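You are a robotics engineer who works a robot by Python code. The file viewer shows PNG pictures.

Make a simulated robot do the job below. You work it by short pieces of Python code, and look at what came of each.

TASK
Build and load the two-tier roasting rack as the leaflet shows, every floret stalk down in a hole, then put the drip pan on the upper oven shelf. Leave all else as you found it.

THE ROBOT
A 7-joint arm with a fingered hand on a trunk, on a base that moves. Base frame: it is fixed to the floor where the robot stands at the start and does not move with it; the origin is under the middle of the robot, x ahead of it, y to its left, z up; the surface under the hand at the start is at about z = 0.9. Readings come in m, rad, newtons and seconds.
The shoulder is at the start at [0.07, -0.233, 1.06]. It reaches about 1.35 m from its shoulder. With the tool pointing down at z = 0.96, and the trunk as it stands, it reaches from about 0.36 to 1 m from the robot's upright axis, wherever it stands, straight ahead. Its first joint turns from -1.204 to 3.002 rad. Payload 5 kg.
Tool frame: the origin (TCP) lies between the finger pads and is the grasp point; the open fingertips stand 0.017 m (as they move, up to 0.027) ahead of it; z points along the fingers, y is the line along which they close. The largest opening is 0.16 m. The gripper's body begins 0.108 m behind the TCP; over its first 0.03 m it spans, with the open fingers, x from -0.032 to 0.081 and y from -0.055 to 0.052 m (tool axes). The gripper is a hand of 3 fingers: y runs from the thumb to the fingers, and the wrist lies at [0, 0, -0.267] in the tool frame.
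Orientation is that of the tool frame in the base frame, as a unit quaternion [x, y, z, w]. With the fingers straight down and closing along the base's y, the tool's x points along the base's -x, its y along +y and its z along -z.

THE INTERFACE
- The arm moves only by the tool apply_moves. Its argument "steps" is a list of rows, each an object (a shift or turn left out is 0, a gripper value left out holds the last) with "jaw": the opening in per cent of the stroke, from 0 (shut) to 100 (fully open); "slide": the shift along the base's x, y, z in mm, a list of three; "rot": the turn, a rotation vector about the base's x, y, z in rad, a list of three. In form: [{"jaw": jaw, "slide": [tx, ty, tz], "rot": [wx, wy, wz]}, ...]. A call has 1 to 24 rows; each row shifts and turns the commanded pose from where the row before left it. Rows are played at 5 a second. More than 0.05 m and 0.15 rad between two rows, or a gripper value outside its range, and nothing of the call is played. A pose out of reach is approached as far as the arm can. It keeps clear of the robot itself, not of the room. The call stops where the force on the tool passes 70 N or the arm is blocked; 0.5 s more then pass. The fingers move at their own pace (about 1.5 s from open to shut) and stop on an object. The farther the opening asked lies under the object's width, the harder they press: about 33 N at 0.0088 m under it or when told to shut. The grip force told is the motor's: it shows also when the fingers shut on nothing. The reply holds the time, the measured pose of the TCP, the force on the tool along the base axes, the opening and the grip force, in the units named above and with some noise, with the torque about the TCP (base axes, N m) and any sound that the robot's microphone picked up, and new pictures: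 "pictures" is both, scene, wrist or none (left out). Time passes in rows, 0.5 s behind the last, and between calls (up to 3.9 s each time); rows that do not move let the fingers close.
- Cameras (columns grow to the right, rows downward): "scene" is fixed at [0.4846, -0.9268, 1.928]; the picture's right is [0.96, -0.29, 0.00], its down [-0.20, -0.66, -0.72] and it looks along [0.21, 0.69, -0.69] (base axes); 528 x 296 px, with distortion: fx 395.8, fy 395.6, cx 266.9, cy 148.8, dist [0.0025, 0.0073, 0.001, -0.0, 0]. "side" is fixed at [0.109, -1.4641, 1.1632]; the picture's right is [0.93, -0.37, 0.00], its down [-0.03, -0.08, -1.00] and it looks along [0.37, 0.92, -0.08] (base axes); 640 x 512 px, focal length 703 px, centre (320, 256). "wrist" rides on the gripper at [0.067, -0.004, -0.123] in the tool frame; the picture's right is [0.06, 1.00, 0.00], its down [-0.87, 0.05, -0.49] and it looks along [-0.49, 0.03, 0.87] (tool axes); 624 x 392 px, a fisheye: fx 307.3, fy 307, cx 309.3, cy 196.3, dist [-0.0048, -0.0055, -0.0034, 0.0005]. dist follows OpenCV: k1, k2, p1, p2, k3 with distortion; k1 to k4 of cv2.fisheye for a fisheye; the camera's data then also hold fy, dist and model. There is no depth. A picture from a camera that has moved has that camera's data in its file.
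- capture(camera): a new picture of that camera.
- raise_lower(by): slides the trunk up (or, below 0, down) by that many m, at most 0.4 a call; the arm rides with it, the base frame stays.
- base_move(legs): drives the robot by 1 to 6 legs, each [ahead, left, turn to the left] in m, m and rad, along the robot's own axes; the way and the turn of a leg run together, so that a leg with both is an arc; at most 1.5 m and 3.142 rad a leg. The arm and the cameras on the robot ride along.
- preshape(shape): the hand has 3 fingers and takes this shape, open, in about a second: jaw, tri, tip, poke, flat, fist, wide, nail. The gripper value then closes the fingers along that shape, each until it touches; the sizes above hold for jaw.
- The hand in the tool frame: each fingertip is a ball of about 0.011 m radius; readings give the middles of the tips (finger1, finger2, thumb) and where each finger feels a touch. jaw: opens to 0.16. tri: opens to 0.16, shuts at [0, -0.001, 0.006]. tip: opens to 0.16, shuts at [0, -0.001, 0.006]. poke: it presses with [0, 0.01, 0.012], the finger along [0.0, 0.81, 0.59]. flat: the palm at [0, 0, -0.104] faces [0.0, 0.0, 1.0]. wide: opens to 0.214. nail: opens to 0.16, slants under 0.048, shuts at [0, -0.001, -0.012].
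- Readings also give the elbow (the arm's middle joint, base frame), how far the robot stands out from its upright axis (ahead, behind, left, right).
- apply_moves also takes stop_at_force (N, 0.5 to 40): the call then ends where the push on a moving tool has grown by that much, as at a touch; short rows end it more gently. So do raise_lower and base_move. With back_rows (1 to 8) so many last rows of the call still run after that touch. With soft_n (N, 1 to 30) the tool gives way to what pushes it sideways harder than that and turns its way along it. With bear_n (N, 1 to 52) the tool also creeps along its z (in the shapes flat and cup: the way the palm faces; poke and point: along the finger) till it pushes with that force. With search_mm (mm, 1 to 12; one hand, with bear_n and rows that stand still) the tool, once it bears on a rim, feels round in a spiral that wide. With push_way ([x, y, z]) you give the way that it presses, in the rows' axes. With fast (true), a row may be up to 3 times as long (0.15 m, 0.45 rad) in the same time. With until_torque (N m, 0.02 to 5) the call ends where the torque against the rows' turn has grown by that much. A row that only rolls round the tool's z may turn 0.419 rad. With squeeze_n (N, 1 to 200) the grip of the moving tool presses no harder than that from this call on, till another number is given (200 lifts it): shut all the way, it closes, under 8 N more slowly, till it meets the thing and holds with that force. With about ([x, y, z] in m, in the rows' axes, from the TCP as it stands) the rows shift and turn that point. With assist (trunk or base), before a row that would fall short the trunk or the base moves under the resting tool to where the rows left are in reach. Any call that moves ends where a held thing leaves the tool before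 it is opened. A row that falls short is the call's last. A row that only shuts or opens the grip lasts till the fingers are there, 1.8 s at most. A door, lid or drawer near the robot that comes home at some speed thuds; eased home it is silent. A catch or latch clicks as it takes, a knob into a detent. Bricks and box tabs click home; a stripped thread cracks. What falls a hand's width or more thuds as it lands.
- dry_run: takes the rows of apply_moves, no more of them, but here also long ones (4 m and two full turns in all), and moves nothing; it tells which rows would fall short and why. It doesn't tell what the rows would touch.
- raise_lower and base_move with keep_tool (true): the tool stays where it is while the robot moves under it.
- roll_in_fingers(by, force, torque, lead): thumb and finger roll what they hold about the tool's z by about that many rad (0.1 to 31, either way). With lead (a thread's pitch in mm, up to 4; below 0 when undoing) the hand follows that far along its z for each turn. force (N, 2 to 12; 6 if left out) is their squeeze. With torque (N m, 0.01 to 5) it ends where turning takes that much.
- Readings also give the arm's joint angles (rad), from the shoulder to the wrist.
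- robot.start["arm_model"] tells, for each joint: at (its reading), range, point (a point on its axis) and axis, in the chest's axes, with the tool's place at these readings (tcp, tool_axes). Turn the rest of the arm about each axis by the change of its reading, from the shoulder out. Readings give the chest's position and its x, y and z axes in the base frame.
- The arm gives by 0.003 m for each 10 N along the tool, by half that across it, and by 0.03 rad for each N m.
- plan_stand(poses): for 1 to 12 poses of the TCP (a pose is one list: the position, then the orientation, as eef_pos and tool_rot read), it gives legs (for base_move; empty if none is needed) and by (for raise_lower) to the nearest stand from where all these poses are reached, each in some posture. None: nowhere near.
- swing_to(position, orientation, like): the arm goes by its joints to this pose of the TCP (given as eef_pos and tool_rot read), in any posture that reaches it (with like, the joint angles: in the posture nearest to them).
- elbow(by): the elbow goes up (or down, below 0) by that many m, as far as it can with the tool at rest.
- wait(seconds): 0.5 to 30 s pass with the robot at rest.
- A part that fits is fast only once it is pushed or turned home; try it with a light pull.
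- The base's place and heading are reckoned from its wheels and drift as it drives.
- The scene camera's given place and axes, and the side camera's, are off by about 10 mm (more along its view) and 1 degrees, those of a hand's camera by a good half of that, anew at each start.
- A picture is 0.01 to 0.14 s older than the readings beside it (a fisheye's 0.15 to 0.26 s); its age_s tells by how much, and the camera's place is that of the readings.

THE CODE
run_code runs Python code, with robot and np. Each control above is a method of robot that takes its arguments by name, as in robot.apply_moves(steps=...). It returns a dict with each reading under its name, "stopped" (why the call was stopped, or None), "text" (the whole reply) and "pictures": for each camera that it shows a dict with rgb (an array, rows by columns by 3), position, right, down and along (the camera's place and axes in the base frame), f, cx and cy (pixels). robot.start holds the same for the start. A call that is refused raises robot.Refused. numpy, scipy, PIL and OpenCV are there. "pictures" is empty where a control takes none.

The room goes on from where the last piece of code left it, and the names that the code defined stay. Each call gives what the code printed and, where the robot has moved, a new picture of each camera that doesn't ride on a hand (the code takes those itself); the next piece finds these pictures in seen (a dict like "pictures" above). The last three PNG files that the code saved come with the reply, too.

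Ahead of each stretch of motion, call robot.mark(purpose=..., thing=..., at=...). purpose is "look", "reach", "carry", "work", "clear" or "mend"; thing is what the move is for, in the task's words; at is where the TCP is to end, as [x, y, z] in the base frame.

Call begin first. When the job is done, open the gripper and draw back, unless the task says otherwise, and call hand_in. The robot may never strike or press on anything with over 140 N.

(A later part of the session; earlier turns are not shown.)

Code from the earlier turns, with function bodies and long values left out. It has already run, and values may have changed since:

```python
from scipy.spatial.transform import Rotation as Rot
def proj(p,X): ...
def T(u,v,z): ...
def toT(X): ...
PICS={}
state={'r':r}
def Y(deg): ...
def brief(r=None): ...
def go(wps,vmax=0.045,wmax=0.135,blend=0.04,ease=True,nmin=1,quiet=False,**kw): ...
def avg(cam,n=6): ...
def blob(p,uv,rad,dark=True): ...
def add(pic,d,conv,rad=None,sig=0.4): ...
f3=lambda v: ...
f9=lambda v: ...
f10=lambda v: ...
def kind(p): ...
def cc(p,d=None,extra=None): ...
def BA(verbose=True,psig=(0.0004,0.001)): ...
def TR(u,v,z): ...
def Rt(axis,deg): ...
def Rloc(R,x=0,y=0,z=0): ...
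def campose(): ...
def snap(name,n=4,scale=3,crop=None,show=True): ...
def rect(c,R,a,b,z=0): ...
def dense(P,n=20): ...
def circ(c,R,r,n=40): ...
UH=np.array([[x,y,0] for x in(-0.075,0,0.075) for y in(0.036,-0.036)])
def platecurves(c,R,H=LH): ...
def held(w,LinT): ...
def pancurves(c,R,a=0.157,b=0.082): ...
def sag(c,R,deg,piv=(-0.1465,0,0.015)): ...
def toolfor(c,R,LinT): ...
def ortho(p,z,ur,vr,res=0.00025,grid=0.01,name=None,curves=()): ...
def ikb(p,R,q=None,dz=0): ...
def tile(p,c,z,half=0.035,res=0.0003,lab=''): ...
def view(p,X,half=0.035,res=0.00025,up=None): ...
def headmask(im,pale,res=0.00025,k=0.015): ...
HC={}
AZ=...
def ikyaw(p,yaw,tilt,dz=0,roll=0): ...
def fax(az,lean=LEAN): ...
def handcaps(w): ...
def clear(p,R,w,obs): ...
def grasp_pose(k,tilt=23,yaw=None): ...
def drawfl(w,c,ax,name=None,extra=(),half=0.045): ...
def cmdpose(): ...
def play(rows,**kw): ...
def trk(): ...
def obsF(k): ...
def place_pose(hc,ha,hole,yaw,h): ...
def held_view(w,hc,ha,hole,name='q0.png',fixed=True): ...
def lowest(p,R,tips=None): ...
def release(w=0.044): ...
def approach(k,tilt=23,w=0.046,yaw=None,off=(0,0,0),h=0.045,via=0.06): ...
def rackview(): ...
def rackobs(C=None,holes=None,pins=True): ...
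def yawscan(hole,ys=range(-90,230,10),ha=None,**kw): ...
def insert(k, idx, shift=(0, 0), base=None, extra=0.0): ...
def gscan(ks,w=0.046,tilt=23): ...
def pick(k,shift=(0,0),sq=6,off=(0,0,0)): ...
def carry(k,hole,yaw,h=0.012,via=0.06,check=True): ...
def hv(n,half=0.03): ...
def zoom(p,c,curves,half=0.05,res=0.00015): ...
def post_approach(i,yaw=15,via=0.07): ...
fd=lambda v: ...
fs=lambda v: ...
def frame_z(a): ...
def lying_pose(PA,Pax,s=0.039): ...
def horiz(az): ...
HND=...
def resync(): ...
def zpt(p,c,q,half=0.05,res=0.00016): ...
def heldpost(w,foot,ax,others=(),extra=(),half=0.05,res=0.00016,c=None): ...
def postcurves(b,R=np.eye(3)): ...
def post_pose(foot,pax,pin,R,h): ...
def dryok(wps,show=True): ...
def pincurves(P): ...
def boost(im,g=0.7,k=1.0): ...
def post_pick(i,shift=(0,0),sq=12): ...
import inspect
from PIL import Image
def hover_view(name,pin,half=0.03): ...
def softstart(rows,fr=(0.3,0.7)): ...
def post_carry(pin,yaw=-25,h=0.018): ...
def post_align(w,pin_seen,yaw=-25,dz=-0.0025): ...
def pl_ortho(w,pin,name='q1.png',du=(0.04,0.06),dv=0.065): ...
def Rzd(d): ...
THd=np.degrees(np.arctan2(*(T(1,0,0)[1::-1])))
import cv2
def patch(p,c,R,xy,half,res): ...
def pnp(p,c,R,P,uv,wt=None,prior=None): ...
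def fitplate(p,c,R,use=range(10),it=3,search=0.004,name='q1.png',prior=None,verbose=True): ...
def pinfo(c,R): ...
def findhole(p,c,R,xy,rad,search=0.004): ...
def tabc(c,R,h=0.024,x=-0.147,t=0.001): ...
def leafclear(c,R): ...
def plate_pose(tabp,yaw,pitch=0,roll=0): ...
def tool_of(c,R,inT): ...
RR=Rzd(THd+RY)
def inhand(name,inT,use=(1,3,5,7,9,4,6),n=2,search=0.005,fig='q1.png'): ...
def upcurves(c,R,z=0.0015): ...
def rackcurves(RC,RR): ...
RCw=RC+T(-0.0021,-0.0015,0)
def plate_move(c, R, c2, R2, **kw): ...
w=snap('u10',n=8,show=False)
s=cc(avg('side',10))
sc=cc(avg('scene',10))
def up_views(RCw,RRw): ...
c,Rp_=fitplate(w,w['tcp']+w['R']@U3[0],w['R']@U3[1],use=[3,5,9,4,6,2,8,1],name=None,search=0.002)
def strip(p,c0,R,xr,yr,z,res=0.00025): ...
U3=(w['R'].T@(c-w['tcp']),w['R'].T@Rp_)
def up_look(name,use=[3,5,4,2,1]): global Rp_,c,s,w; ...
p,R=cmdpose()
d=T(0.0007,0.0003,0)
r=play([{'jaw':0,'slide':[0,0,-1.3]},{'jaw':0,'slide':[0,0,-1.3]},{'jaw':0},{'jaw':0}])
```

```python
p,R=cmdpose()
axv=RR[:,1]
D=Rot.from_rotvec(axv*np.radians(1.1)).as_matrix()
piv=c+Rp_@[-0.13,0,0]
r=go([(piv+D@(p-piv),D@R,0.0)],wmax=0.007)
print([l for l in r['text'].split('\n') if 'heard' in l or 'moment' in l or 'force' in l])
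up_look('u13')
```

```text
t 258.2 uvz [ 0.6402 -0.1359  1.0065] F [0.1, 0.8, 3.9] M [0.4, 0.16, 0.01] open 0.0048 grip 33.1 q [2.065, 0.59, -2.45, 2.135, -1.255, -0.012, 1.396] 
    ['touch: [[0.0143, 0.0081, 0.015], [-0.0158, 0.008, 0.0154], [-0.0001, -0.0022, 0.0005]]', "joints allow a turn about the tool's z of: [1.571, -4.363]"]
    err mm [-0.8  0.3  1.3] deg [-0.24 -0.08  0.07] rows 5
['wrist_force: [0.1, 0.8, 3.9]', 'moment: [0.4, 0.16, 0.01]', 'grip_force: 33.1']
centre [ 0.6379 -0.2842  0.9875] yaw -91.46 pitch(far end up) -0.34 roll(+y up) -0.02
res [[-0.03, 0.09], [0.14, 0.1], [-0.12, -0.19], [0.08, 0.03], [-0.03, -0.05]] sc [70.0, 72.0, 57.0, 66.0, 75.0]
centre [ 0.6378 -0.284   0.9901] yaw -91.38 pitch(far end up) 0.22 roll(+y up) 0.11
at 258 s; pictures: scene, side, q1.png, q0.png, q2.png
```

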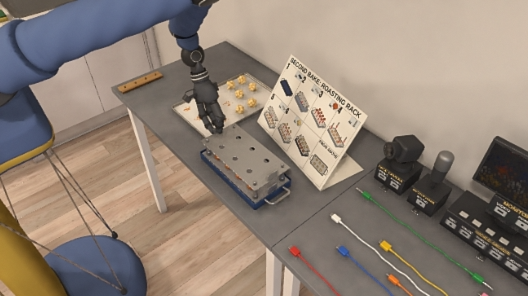

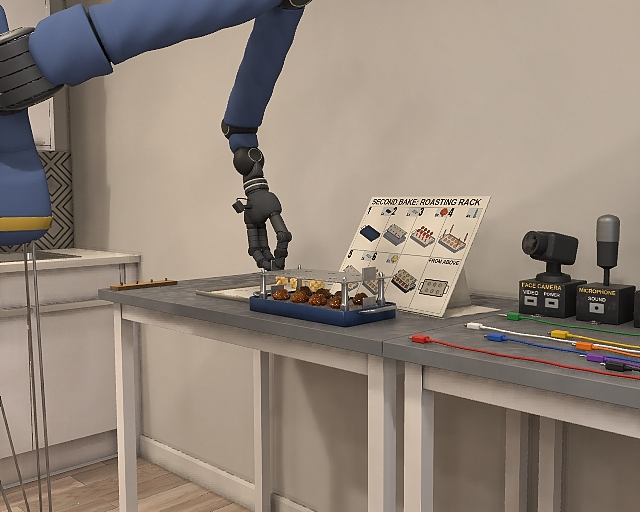

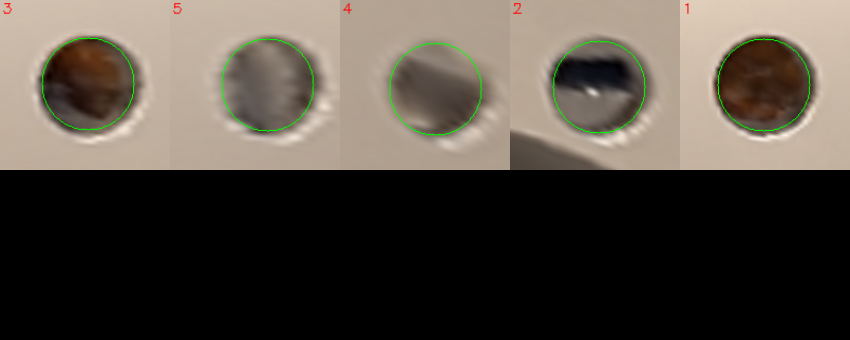

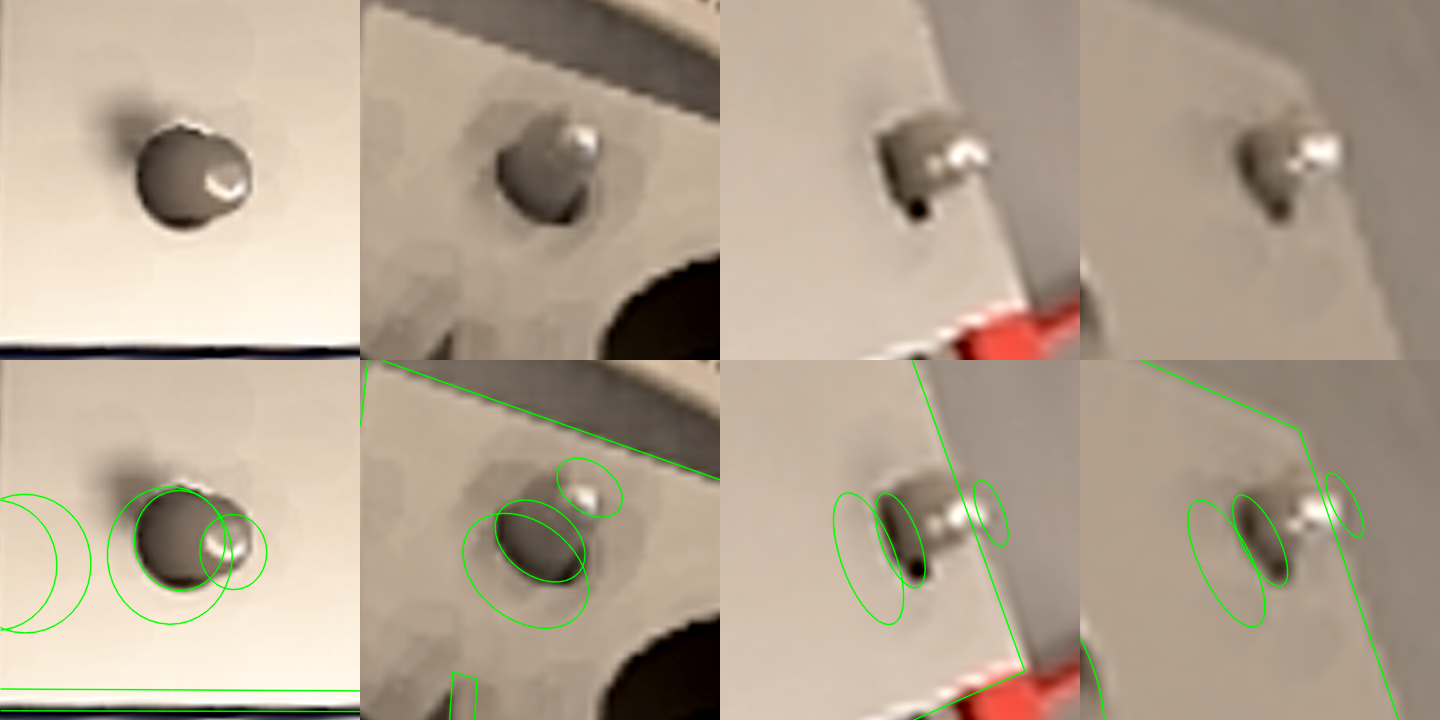

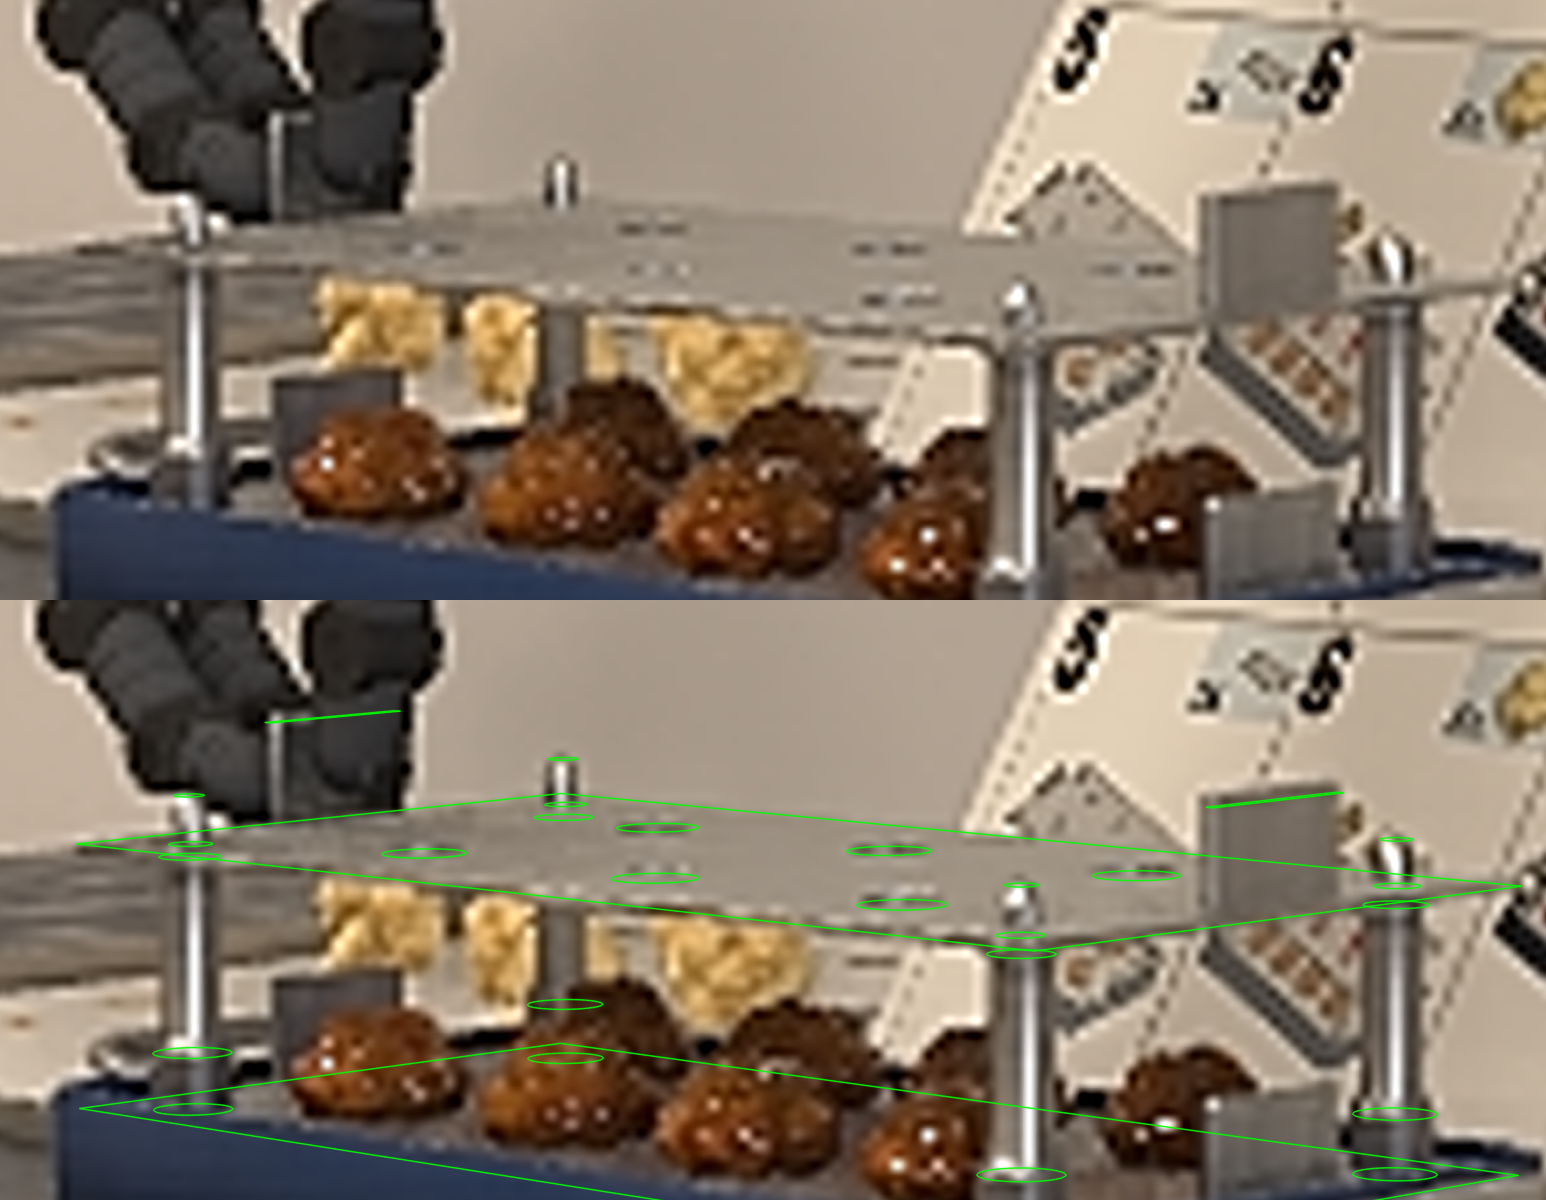

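```python
import dis
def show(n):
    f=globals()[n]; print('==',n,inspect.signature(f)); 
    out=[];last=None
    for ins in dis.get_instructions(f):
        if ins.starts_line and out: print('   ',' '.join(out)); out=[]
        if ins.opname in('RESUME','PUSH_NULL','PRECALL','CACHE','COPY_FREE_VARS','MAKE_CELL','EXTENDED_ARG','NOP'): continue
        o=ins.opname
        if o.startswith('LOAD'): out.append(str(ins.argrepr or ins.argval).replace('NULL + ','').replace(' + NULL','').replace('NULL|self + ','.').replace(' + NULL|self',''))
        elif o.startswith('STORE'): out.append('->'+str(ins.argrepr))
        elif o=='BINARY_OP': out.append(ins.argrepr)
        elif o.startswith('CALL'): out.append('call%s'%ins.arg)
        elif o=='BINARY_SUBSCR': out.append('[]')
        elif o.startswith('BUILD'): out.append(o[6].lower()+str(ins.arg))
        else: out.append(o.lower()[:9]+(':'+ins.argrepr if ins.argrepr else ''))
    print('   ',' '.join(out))
for n in ['approach','pick','carry','insert','release','place_pose','held_view','rackobs','gscan','yawscan','drawfl']: show(n)
```

```text
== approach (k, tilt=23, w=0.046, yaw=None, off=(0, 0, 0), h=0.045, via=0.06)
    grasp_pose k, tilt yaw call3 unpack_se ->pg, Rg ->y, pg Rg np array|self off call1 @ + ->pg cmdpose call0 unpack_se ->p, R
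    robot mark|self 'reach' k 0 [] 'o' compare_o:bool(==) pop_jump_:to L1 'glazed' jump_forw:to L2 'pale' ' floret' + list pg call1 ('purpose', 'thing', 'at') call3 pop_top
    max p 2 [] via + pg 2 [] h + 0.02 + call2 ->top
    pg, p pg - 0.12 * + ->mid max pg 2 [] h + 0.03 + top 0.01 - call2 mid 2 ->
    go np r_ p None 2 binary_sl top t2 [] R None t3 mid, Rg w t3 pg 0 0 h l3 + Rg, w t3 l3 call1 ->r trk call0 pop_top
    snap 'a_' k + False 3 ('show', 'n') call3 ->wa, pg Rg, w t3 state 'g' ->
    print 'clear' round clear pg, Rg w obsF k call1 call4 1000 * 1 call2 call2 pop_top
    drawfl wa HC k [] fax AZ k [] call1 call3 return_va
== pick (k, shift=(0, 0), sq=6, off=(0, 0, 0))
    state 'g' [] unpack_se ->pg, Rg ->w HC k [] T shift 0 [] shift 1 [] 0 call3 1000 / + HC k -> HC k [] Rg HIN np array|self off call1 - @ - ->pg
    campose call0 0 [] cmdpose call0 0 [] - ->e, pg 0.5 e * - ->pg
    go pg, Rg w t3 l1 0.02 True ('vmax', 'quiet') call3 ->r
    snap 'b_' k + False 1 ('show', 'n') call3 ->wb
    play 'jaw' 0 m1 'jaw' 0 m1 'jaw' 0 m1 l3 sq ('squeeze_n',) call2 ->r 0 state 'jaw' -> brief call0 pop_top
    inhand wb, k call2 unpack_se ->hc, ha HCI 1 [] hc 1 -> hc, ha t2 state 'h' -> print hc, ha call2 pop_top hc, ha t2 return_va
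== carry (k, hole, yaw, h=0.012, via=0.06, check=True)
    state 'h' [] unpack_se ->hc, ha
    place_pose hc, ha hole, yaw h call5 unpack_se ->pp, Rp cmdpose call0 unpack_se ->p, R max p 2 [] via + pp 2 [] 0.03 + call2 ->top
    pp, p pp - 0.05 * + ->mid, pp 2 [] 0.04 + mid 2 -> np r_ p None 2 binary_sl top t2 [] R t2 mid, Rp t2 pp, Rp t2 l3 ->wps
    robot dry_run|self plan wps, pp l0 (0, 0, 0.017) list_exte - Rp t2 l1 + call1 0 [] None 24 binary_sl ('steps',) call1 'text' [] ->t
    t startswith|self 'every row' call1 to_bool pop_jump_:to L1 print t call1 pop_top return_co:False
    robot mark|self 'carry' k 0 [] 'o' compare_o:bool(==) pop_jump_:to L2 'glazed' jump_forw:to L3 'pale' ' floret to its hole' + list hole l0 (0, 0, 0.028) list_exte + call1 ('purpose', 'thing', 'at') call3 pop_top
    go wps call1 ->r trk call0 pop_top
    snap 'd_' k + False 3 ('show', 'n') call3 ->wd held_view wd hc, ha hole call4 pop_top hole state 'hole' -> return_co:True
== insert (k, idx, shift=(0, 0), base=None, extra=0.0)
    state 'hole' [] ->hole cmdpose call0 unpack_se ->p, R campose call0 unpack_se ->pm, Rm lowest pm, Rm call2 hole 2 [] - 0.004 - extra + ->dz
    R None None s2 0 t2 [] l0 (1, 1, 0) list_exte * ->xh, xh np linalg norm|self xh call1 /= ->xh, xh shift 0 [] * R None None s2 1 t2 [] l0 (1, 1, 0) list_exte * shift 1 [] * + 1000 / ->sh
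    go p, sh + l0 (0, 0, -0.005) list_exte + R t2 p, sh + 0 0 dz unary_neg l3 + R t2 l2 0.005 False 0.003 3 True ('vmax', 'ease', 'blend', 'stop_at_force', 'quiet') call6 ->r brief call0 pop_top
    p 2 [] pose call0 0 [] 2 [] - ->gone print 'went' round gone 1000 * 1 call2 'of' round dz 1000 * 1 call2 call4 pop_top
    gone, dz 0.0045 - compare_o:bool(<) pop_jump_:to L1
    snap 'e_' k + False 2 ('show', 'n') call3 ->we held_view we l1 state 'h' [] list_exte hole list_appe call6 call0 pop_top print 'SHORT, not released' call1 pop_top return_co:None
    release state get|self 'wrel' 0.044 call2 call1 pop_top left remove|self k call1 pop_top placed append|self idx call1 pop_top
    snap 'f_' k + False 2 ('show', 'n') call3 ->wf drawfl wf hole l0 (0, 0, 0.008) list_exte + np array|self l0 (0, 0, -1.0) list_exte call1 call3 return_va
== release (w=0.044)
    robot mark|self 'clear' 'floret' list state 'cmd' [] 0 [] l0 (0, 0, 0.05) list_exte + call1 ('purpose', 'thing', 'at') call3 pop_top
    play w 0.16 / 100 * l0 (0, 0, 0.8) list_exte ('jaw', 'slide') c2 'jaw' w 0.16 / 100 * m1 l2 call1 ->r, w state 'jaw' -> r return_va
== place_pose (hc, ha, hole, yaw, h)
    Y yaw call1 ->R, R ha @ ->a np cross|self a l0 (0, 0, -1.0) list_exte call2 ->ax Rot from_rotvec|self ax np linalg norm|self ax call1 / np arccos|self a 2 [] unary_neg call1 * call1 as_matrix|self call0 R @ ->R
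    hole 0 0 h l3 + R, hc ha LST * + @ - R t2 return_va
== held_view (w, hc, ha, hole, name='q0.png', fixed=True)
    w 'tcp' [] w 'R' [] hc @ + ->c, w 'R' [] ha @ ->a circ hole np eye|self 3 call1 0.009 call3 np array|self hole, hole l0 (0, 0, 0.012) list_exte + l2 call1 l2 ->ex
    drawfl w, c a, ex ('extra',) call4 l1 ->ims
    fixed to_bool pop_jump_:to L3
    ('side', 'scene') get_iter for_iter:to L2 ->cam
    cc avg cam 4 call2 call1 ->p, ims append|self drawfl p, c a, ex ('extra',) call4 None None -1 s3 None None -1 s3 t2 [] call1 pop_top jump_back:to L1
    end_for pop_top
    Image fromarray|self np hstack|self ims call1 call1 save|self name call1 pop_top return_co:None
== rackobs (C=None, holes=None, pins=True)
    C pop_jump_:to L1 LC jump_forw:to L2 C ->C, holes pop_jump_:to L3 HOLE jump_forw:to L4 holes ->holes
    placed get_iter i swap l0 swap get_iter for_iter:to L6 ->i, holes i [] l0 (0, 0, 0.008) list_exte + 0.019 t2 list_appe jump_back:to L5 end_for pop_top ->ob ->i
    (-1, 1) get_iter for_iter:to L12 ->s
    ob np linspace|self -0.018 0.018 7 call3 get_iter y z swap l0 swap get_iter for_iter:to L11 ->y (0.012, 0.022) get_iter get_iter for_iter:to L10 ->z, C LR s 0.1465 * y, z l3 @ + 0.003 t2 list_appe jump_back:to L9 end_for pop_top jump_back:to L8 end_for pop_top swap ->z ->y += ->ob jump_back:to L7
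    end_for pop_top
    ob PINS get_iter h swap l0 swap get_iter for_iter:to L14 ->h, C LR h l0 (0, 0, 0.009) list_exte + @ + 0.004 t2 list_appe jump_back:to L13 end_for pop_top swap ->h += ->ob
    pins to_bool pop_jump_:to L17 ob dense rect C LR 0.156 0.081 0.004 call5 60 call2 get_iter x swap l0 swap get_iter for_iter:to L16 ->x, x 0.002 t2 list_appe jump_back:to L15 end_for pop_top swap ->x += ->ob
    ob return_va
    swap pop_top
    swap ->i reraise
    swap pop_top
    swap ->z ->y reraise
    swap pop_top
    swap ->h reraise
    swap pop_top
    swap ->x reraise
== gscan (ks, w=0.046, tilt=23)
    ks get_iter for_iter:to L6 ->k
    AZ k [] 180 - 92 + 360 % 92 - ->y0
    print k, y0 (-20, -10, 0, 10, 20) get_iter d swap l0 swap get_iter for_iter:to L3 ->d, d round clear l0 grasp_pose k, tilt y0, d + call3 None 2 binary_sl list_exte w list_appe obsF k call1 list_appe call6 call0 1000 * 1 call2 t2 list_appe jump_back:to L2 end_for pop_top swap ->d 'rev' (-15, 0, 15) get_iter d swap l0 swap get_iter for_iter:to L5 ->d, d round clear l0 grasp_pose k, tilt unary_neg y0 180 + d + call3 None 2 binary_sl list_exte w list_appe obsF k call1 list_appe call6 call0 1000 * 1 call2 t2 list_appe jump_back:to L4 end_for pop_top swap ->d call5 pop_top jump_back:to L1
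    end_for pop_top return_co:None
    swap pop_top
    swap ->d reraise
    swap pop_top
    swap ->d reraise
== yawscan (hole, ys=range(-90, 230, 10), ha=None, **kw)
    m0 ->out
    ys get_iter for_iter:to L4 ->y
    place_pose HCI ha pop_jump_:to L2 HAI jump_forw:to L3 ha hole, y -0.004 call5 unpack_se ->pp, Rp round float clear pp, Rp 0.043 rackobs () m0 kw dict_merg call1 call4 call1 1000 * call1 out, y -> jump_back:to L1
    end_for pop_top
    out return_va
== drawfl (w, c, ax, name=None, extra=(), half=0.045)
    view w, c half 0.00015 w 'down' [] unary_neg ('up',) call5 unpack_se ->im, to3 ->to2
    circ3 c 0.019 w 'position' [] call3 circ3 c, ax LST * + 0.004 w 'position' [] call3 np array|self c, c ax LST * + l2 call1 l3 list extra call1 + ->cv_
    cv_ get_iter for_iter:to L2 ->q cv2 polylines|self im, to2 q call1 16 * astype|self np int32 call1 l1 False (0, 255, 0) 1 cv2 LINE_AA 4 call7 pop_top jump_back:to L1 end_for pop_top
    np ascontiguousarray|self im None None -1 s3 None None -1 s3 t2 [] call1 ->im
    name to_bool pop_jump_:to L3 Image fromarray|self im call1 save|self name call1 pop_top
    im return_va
at 258 s; pictures: none, as the robot has not moved
```

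```python
for k in ['HC','AZ','ZT','TIP','LEAN','LST','HIN','HCI','HAI','HAR','HOLE','placed','RIM','FL']:
    v=globals().get(k)
    if k=='HC': v={a:np.round(toT(b),4).tolist() for a,b in v.items()}
    if k=='FL': v=type(v)
    print(k,v)
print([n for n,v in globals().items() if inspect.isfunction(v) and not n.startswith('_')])
```

```text
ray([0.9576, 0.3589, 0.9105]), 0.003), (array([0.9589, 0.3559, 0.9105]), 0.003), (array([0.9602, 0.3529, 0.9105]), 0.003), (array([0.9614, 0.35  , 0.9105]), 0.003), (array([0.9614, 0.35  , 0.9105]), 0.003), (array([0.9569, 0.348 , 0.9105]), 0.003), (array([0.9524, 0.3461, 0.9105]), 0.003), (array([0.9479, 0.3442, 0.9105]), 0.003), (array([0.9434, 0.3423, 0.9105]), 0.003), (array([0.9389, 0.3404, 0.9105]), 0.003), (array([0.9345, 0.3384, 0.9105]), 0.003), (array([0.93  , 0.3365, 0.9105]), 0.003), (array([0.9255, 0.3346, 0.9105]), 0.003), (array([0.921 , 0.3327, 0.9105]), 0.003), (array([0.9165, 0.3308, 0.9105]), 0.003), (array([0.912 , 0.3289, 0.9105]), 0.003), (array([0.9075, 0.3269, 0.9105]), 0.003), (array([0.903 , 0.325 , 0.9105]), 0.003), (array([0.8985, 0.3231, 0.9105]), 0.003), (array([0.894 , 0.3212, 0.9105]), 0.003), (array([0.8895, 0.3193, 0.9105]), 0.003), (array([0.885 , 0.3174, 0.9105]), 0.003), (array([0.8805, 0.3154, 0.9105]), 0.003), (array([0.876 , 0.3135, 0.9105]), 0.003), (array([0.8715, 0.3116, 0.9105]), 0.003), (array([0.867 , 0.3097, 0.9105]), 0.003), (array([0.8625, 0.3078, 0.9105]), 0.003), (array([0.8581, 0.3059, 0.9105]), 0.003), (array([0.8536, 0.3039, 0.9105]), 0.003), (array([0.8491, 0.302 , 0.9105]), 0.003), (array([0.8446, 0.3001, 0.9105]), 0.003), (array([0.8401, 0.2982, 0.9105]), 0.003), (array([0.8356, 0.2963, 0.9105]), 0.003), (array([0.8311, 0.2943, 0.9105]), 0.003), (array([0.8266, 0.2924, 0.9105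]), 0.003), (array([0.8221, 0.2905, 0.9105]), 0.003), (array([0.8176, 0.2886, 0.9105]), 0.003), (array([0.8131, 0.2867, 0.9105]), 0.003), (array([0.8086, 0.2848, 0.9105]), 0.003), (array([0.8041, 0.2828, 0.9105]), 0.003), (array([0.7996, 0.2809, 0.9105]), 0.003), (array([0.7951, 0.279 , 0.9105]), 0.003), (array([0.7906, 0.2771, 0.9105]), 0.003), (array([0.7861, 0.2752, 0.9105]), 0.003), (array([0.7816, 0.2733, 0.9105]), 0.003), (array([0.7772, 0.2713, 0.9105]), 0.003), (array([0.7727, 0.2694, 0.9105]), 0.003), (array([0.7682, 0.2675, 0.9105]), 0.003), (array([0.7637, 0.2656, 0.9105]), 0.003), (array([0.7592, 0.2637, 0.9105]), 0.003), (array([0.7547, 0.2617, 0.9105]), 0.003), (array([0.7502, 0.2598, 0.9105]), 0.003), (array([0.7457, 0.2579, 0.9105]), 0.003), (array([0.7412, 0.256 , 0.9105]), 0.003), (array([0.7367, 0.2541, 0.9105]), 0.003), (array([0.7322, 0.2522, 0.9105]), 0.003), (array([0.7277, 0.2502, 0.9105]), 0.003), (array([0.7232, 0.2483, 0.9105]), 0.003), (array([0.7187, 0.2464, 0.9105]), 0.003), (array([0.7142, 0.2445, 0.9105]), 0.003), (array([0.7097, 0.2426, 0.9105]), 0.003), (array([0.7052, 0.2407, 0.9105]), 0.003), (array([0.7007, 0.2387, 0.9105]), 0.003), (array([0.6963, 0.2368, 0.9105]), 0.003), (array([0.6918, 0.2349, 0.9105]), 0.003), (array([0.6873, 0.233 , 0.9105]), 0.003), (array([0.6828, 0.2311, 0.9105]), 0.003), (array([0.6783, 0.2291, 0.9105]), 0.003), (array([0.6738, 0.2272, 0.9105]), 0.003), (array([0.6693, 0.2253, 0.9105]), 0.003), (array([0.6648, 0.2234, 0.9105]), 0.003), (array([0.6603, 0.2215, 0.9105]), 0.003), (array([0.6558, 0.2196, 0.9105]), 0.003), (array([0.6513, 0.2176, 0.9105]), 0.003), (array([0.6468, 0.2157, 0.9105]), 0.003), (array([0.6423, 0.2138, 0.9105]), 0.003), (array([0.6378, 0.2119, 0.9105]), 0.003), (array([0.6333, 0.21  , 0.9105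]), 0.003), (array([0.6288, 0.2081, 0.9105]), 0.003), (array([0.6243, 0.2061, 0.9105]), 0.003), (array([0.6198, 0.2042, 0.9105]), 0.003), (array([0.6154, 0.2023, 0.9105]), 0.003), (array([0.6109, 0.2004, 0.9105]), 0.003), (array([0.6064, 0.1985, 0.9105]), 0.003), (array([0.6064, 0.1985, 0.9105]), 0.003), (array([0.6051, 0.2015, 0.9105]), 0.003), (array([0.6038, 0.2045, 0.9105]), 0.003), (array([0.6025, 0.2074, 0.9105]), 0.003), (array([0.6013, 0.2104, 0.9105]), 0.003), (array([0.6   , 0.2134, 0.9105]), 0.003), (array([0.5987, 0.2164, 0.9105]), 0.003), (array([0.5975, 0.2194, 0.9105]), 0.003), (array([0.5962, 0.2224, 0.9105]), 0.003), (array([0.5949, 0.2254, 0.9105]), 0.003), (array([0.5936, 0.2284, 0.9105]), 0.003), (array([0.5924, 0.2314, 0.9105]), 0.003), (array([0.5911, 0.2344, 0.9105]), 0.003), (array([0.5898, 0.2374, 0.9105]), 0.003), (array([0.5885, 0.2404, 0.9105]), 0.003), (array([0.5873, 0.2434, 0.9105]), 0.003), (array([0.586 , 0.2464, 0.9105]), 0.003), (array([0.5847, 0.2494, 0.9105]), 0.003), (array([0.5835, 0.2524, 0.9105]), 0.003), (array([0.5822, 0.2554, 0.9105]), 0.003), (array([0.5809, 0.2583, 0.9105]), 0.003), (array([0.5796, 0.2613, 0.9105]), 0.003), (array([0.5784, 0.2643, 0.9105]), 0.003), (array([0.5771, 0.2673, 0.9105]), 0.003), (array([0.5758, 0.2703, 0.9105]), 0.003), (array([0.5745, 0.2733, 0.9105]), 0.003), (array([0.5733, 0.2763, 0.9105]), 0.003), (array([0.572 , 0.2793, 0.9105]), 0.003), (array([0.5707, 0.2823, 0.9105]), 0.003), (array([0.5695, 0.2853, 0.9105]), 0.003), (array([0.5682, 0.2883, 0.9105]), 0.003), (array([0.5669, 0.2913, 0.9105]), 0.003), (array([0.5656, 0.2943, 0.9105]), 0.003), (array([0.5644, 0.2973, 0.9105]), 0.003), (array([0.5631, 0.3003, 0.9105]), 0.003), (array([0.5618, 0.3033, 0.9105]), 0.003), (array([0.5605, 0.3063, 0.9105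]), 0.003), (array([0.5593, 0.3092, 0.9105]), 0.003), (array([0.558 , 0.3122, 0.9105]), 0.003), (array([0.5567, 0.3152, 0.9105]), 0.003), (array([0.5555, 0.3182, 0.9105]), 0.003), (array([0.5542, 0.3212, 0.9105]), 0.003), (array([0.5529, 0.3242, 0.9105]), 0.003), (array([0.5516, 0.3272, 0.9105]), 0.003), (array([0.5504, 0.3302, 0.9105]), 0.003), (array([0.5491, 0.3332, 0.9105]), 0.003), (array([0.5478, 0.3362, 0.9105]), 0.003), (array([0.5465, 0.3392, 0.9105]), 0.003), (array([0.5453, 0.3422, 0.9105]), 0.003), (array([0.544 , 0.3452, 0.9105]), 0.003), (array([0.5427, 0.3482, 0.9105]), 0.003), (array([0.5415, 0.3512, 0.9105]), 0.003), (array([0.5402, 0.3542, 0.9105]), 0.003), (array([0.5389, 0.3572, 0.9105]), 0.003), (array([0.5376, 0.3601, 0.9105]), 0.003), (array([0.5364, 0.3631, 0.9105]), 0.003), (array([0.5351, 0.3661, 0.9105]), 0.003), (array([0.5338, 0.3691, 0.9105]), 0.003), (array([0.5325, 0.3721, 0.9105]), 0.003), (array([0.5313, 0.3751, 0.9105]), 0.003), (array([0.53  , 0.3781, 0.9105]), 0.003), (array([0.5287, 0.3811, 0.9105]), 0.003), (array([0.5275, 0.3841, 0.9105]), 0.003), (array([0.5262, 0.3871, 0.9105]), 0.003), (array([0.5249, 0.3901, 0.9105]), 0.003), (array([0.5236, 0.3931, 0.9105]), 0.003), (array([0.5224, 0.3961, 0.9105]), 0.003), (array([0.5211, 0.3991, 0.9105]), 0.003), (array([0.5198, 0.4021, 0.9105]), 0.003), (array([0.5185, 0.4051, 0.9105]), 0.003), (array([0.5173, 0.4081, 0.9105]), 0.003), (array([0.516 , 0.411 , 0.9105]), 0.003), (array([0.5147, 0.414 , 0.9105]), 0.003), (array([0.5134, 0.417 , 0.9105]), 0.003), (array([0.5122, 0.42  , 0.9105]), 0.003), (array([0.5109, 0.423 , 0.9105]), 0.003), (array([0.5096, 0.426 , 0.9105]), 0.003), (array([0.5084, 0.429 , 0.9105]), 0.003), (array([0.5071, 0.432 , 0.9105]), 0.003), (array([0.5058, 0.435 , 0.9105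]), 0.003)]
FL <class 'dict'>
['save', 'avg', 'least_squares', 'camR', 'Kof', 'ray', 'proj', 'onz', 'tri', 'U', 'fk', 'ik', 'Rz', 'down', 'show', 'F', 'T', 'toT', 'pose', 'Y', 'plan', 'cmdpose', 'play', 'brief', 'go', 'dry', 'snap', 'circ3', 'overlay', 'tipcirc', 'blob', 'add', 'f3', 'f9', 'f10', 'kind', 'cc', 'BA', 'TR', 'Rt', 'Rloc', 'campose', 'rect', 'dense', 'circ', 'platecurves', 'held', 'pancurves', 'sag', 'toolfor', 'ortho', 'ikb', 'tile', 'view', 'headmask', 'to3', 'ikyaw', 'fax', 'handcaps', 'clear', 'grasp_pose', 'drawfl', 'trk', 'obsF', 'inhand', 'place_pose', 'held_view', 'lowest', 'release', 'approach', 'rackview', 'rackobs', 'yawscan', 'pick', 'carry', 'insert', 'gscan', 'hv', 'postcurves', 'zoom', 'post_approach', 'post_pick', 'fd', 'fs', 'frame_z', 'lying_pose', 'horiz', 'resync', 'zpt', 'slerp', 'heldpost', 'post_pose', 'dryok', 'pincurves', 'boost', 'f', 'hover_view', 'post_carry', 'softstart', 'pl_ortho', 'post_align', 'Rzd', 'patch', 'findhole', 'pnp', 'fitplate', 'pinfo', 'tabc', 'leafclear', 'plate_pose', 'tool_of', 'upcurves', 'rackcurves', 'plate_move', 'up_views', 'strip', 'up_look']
at 258 s; pictures: none, as the robot has not moved
```

```python
plate_inhand=inhand
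def inhand(wb,k):
    return wb['R'].T@(HC[k]-wb['tcp']), wb['R'].T@fax(AZ[k])
for k in ['HC','AZ','ZT','TIP','LEAN','LST','HIN','HCI','HAI','HAR','placed','left']:
    v=globals().get(k)
    if k=='HC': v={a:np.round(toT(b),4).tolist() for a,b in v.items()}
    if k=='TIP' and isinstance(v,dict): v={a:np.round(b,4).tolist() for a,b in v.items()}
    print(k,str(v)[:700])
for n in ['fax','grasp_pose','obsF','clear','handcaps','lowest']: show(n)
print(state.get('wrel'))
```

```text
HC {'o1': [0.6922, 0.1477, 0.9209], 'o2': [0.6781, 0.0671, 0.9212], 'o3': [0.6866, -0.0034, 0.9212], 'o4': [0.7661, 0.1449, 0.9213], 'o5': [0.7618, 0.073, 0.9212], 'o6': [0.7516, -0.0155, 0.9212], 'o7': [0.8302, 0.1489, 0.9212], 'o8': [0.8269, 0.0595, 0.9212], 'p1': [0.8346, -0.0184, 0.9193], 'p2': [0.9124, 0.1418, 0.9262], 'p3': [0.899, 0.0646, 0.9216], 'p4': [0.8991, -0.0178, 0.9206], 'p5': [0.9716, 0.1384, 0.9237], 'p6': [0.9737, 0.0664, 0.9206]}
AZ {'o1': -159, 'o2': 1, 'o3': -112, 'o4': 180, 'o5': -116, 'o6': 35, 'o7': -72, 'o8': 45, 'p1': 133, 'p2': 180, 'p3': 0, 'p4': 35, 'p5': 15, 'p6': -30}
ZT 0.9025
TIP {'o1': [0.6765, 0.1417], 'o2': [0.6935, 0.067], 'o3': [0.6803, -0.0187], 'o4': [0.7505, 0.1437], 'o5': [0.7545, 0.056], 'o6': [0.764, -0.008], 'o7': [0.8365, 0.134], 'o8': [0.838, 0.0715], 'p1': [0.824, -0.007], 'p2': [0.8995, 0.142]}
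LEAN 47
LST 0.022
HIN [0.     0.0015 0.0095]
HCI [0.001  0.0005 0.0095]
HAI [0.4067 0.     0.9135]
HAR [-0.4067  0.      0.9135]
placed [0, 1, 2, 3, 4, 5, 6, 7]
left ['p1', 'p2', 'p3', 'p4', 'p5', 'p6']
== fax (az, lean=47)
    np radians|self az call1 ->a np radians|self lean call1 ->l T np cos|self a call1 np sin|self l call1 * np sin|self a call1 np sin|self l call1 * np cos|self l call1 unary_neg call3 return_va
== grasp_pose (k, tilt=23, yaw=None)
    yaw pop_jump_:to L1 AZ k [] 180 - 92 + 360 % 92 - jump_forw:to L2 yaw ->y Rloc Y y call1 tilt ('y',) call2 ->R HC k [] R HIN @ - R, y t3 return_va
== obsF (k)
    left get_iter j swap l0 swap get_iter for_iter:to L3 ->j, j k compare_o:bool(!=) pop_jump_:to L2 jump_back:to L1 HC j [] 0.0195 t2 list_appe jump_back:to L1 end_for pop_top swap ->j RIM + return_va
    swap pop_top
    swap ->j reraise
== clear (p, R, w, obs)
    handcaps w call1 unpack_se ->P, rr p, P R T @ + ->Q
    min obs get_iter c r_ swap l0 swap get_iter for_iter:to L2 unpack_se ->c, r_ np min|self np linalg norm|self Q, c - 1 ('axis',) call2 rr - r_ - call1 list_appe jump_back:to L1 end_for pop_top swap ->r_ ->c 1 l1 + call1 ->d
    toT Q call1 ->t np array|self -0.868 0.496 l2 call1 ->n, t None None s2 0 t2 [] 0.768 - n 0 [] * t None None s2 2 t2 [] 0.9 - n 1 [] * + rr - ->dl
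    np where|self t None None s2 1 t2 [] -0.06 rr + compare_o:< t None None s2 2 t2 [] 1.18 rr + compare_o:< & t None None s2 0 t2 [] 0.96 compare_o:< & dl 1 call3 ->dl
    min d, dl min|self call0 call2 return_va
    swap pop_top
    swap ->r_ ->c reraise
== handcaps (w)
    l0 ->cs
    (-0.015, 0.015) get_iter for_iter:to L2 ->x
    np array|self x, w 2 / 0.0115 + 0.006 l3 call1 ->a np array|self x, w 2 / 0.0115 + 0.017 + -0.011 l3 call1 ->b np array|self x 1.1 * 0.055 w 0.2 * + -0.05 l3 call1 ->c, cs a, b 0.0115 t3 b, b 0.014 t3 b, c 0.013 t3 c, c 0.016 t3 l4 += ->cs jump_back:to L1
    end_for pop_top
    np array|self 0 w unary_neg 2 / 0.012 - 0.005 l3 call1 ->a np array|self 0 w unary_neg 2 / 0.012 - 0.008 - -0.017 l3 call1 ->b np array|self 0 -0.05 w 0.2 * - -0.05 l3 call1 ->c, cs a, b 0.012 t3 b, b 0.015 t3 b, c 0.014 t3 c, c 0.018 t3 l4 += ->cs
    cs append|self np array|self l0 (0.067, 0, -0.123) list_exte call1 t1 2 * (0.025,) + call1 pop_top cs append|self np array|self l0 (0, 0, -0.13) list_exte call1 np array|self l0 (0, 0, -0.16) list_exte call1 0.055 t3 call1 pop_top
    np vstack|self cs get_iter a b _ swap l0 swap get_iter for_iter:to L4 unpack_se ->a, b ->_ np linspace|self a, b 5 call3 list_appe jump_back:to L3 end_for pop_top swap ->_ ->b ->a call1 ->P np repeat|self cs get_iter c swap l0 swap get_iter for_iter:to L6 ->c, c 2 [] list_appe jump_back:to L5 end_for pop_top swap ->c 5 call2 ->rr, P rr t2 return_va
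    swap pop_top
    swap ->_ ->b ->a reraise
    swap pop_top
    swap ->c reraise
== lowest (p, R, tips=None)
    np array|self tips pop_jump_:to L1 tips jump_forw:to L2 state 'r' [] 'fingertips' [] call1 ->tips, p tips, R T @ + None None s2 2 t2 [] min|self call0 0.011 - return_va
None
at 258 s; pictures: none, as the robot has not moved
```

```python
UC2=T(0.6384,-0.2835,0.9893); UR2=Rzd(THd-91.3)
HOLE2=[UC2+UR2@h for h in UH]
print([np.round(toT(h),4).tolist() for h in HOLE2])
LF=[T(0.768,-0.07,0.901),T(0.916,-0.07,1.17),T(0.916,-0.52,1.17),T(0.768,-0.52,0.901),T(0.768,-0.07,0.901)]
ims=[]
for k in ['w1','w0','w7','u9']:
    p_=cc(PICS[k]); im=np.ascontiguousarray(np.clip(p_['rgb'],0,255).astype(np.uint8)); im=cv2.resize(im,None,fx=1.25,fy=1.25)
    q=np.asarray(proj(p_,dense(np.array(LF))))
    cv2.polylines(im,[((q+0.5)*1.25*16).astype(np.int32)],False,(255,0,0),1,cv2.LINE_AA,4)
    ims.append(im[::-1,::-1])
Image.fromarray(np.vstack([np.hstack(ims[:2]),np.hstack(ims[2:])])).save('q0.png')
a=zoom(sc,T(0.85,-0.1,1.0),[dense(np.array(LF))],0.25,0.0007); b=zoom(s,T(0.85,-0.1,1.0),[dense(np.array(LF))],0.25,0.0007)
Image.fromarray(np.hstack([a,b])).save('q1.png')
print(HND)
```

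```text
[[0.6761, -0.2093, 0.9893], [0.6041, -0.2077, 0.9893], [0.6744, -0.2843, 0.9893], [0.6024, -0.2827, 0.9893], [0.6727, -0.3593, 0.9893], [0.6007, -0.3577, 0.9893]]
[(array([0.6762, 0.1615, 0.9272]), 0.0045), (array([0.6753, 0.1638, 0.9278]), 0.0045), (array([0.6743, 0.1661, 0.9285]), 0.0045), (array([0.6734, 0.1685, 0.9291]), 0.0045), (array([0.6725, 0.1708, 0.9298]), 0.0045), (array([0.6715, 0.1731, 0.9304]), 0.0045), (array([0.6706, 0.1754, 0.9311]), 0.0045), (array([0.6696, 0.1777, 0.9317]), 0.0045), (array([0.6687, 0.18  , 0.9323]), 0.0045), (array([0.6678, 0.1824, 0.933 ]), 0.0045), (array([0.6668, 0.1847, 0.9336]), 0.0045), (array([0.6659, 0.187 , 0.9343]), 0.0045), (array([0.665 , 0.1893, 0.9349]), 0.0045), (array([0.664 , 0.1916, 0.9356]), 0.0045), (array([0.6631, 0.1939, 0.9362]), 0.0045), (array([0.6631, 0.1939, 0.9362]), 0.0045), (array([0.6578, 0.1918, 0.9362]), 0.0045), (array([0.6525, 0.1897, 0.9362]), 0.0045), (array([0.6472, 0.1875, 0.9362]), 0.0045), (array([0.6419, 0.1854, 0.9362]), 0.0045), (array([0.6366, 0.1832, 0.9362]), 0.0045), (array([0.6313, 0.1811, 0.9362]), 0.0045), (array([0.626 , 0.1789, 0.9362]), 0.0045), (array([0.6207, 0.1768, 0.9362]), 0.0045), (array([0.6154, 0.1746, 0.9362]), 0.0045), (array([0.6101, 0.1725, 0.9362]), 0.0045), (array([0.6048, 0.1704, 0.9362]), 0.0045), (array([0.5995, 0.1682, 0.9362]), 0.0045), (array([0.5942, 0.1661, 0.9362]), 0.0045), (array([0.5889, 0.1639, 0.9362]), 0.0045), (array([0.5889, 0.1639, 0.9362]), 0.0045), (array([0.5899, 0.1616, 0.9356]), 0.0045), (array([0.5908, 0.1593, 0.9349]), 0.0045), (array([0.5917, 0.157 , 0.9343]), 0.0045), (array([0.5927, 0.1546, 0.9336]), 0.0045), (array([0.5936, 0.1523, 0.933 ]), 0.0045), (array([0.5946, 0.15  , 0.9323]), 0.0045), (array([0.5955, 0.1477, 0.9317]), 0.0045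), (array([0.5964, 0.1454, 0.9311]), 0.0045), (array([0.5974, 0.1431, 0.9304]), 0.0045), (array([0.5983, 0.1407, 0.9298]), 0.0045), (array([0.5993, 0.1384, 0.9291]), 0.0045), (array([0.6002, 0.1361, 0.9285]), 0.0045), (array([0.6011, 0.1338, 0.9278]), 0.0045), (array([0.6021, 0.1315, 0.9272]), 0.0045), (array([ 0.7941, -0.1295,  0.9272]), 0.0045), (array([ 0.795 , -0.1318,  0.9278]), 0.0045), (array([ 0.796 , -0.1342,  0.9285]), 0.0045), (array([ 0.7969, -0.1365,  0.9291]), 0.0045), (array([ 0.7979, -0.1388,  0.9298]), 0.0045), (array([ 0.7988, -0.1411,  0.9304]), 0.0045), (array([ 0.7997, -0.1434,  0.9311]), 0.0045), (array([ 0.8007, -0.1457,  0.9317]), 0.0045), (array([ 0.8016, -0.1481,  0.9323]), 0.0045), (array([ 0.8025, -0.1504,  0.933 ]), 0.0045), (array([ 0.8035, -0.1527,  0.9336]), 0.0045), (array([ 0.8044, -0.155 ,  0.9343]), 0.0045), (array([ 0.8054, -0.1573,  0.9349]), 0.0045), (array([ 0.8063, -0.1596,  0.9356]), 0.0045), (array([ 0.8072, -0.162 ,  0.9362]), 0.0045), (array([ 0.8072, -0.162 ,  0.9362]), 0.0045), (array([ 0.8019, -0.1641,  0.9362]), 0.0045), (array([ 0.7966, -0.1663,  0.9362]), 0.0045), (array([ 0.7913, -0.1684,  0.9362]), 0.0045), (array([ 0.7861, -0.1705,  0.9362]), 0.0045), (array([ 0.7808, -0.1727,  0.9362]), 0.0045), (array([ 0.7755, -0.1748,  0.9362]), 0.0045), (array([ 0.7702, -0.177 ,  0.9362]), 0.0045), (array([ 0.7649, -0.1791,  0.9362]), 0.0045), (array([ 0.7596, -0.1813,  0.9362]), 0.0045), (array([ 0.7543, -0.1834,  0.9362]), 0.0045), (array([ 0.749 , -0.1856,  0.9362]), 0.0045), (array([ 0.7437, -0.1877,  0.9362]), 0.0045), (array([ 0.7384, -0.1899,  0.9362]), 0.0045), (array([ 0.7331, -0.192 ,  0.9362]), 0.0045), (array([ 0.7331, -0.192 ,  0.9362]), 0.0045), (array([ 0.7321, -0.1897,  0.9356]), 0.0045), (array([ 0.7312, -0.1874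,  0.9349]), 0.0045), (array([ 0.7303, -0.185 ,  0.9343]), 0.0045), (array([ 0.7293, -0.1827,  0.9336]), 0.0045), (array([ 0.7284, -0.1804,  0.933 ]), 0.0045), (array([ 0.7275, -0.1781,  0.9323]), 0.0045), (array([ 0.7265, -0.1758,  0.9317]), 0.0045), (array([ 0.7256, -0.1735,  0.9311]), 0.0045), (array([ 0.7246, -0.1711,  0.9304]), 0.0045), (array([ 0.7237, -0.1688,  0.9298]), 0.0045), (array([ 0.7228, -0.1665,  0.9291]), 0.0045), (array([ 0.7218, -0.1642,  0.9285]), 0.0045), (array([ 0.7209, -0.1619,  0.9278]), 0.0045), (array([ 0.7199, -0.1596,  0.9272]), 0.0045)]
at 258 s; pictures: q0.png, q1.png
```

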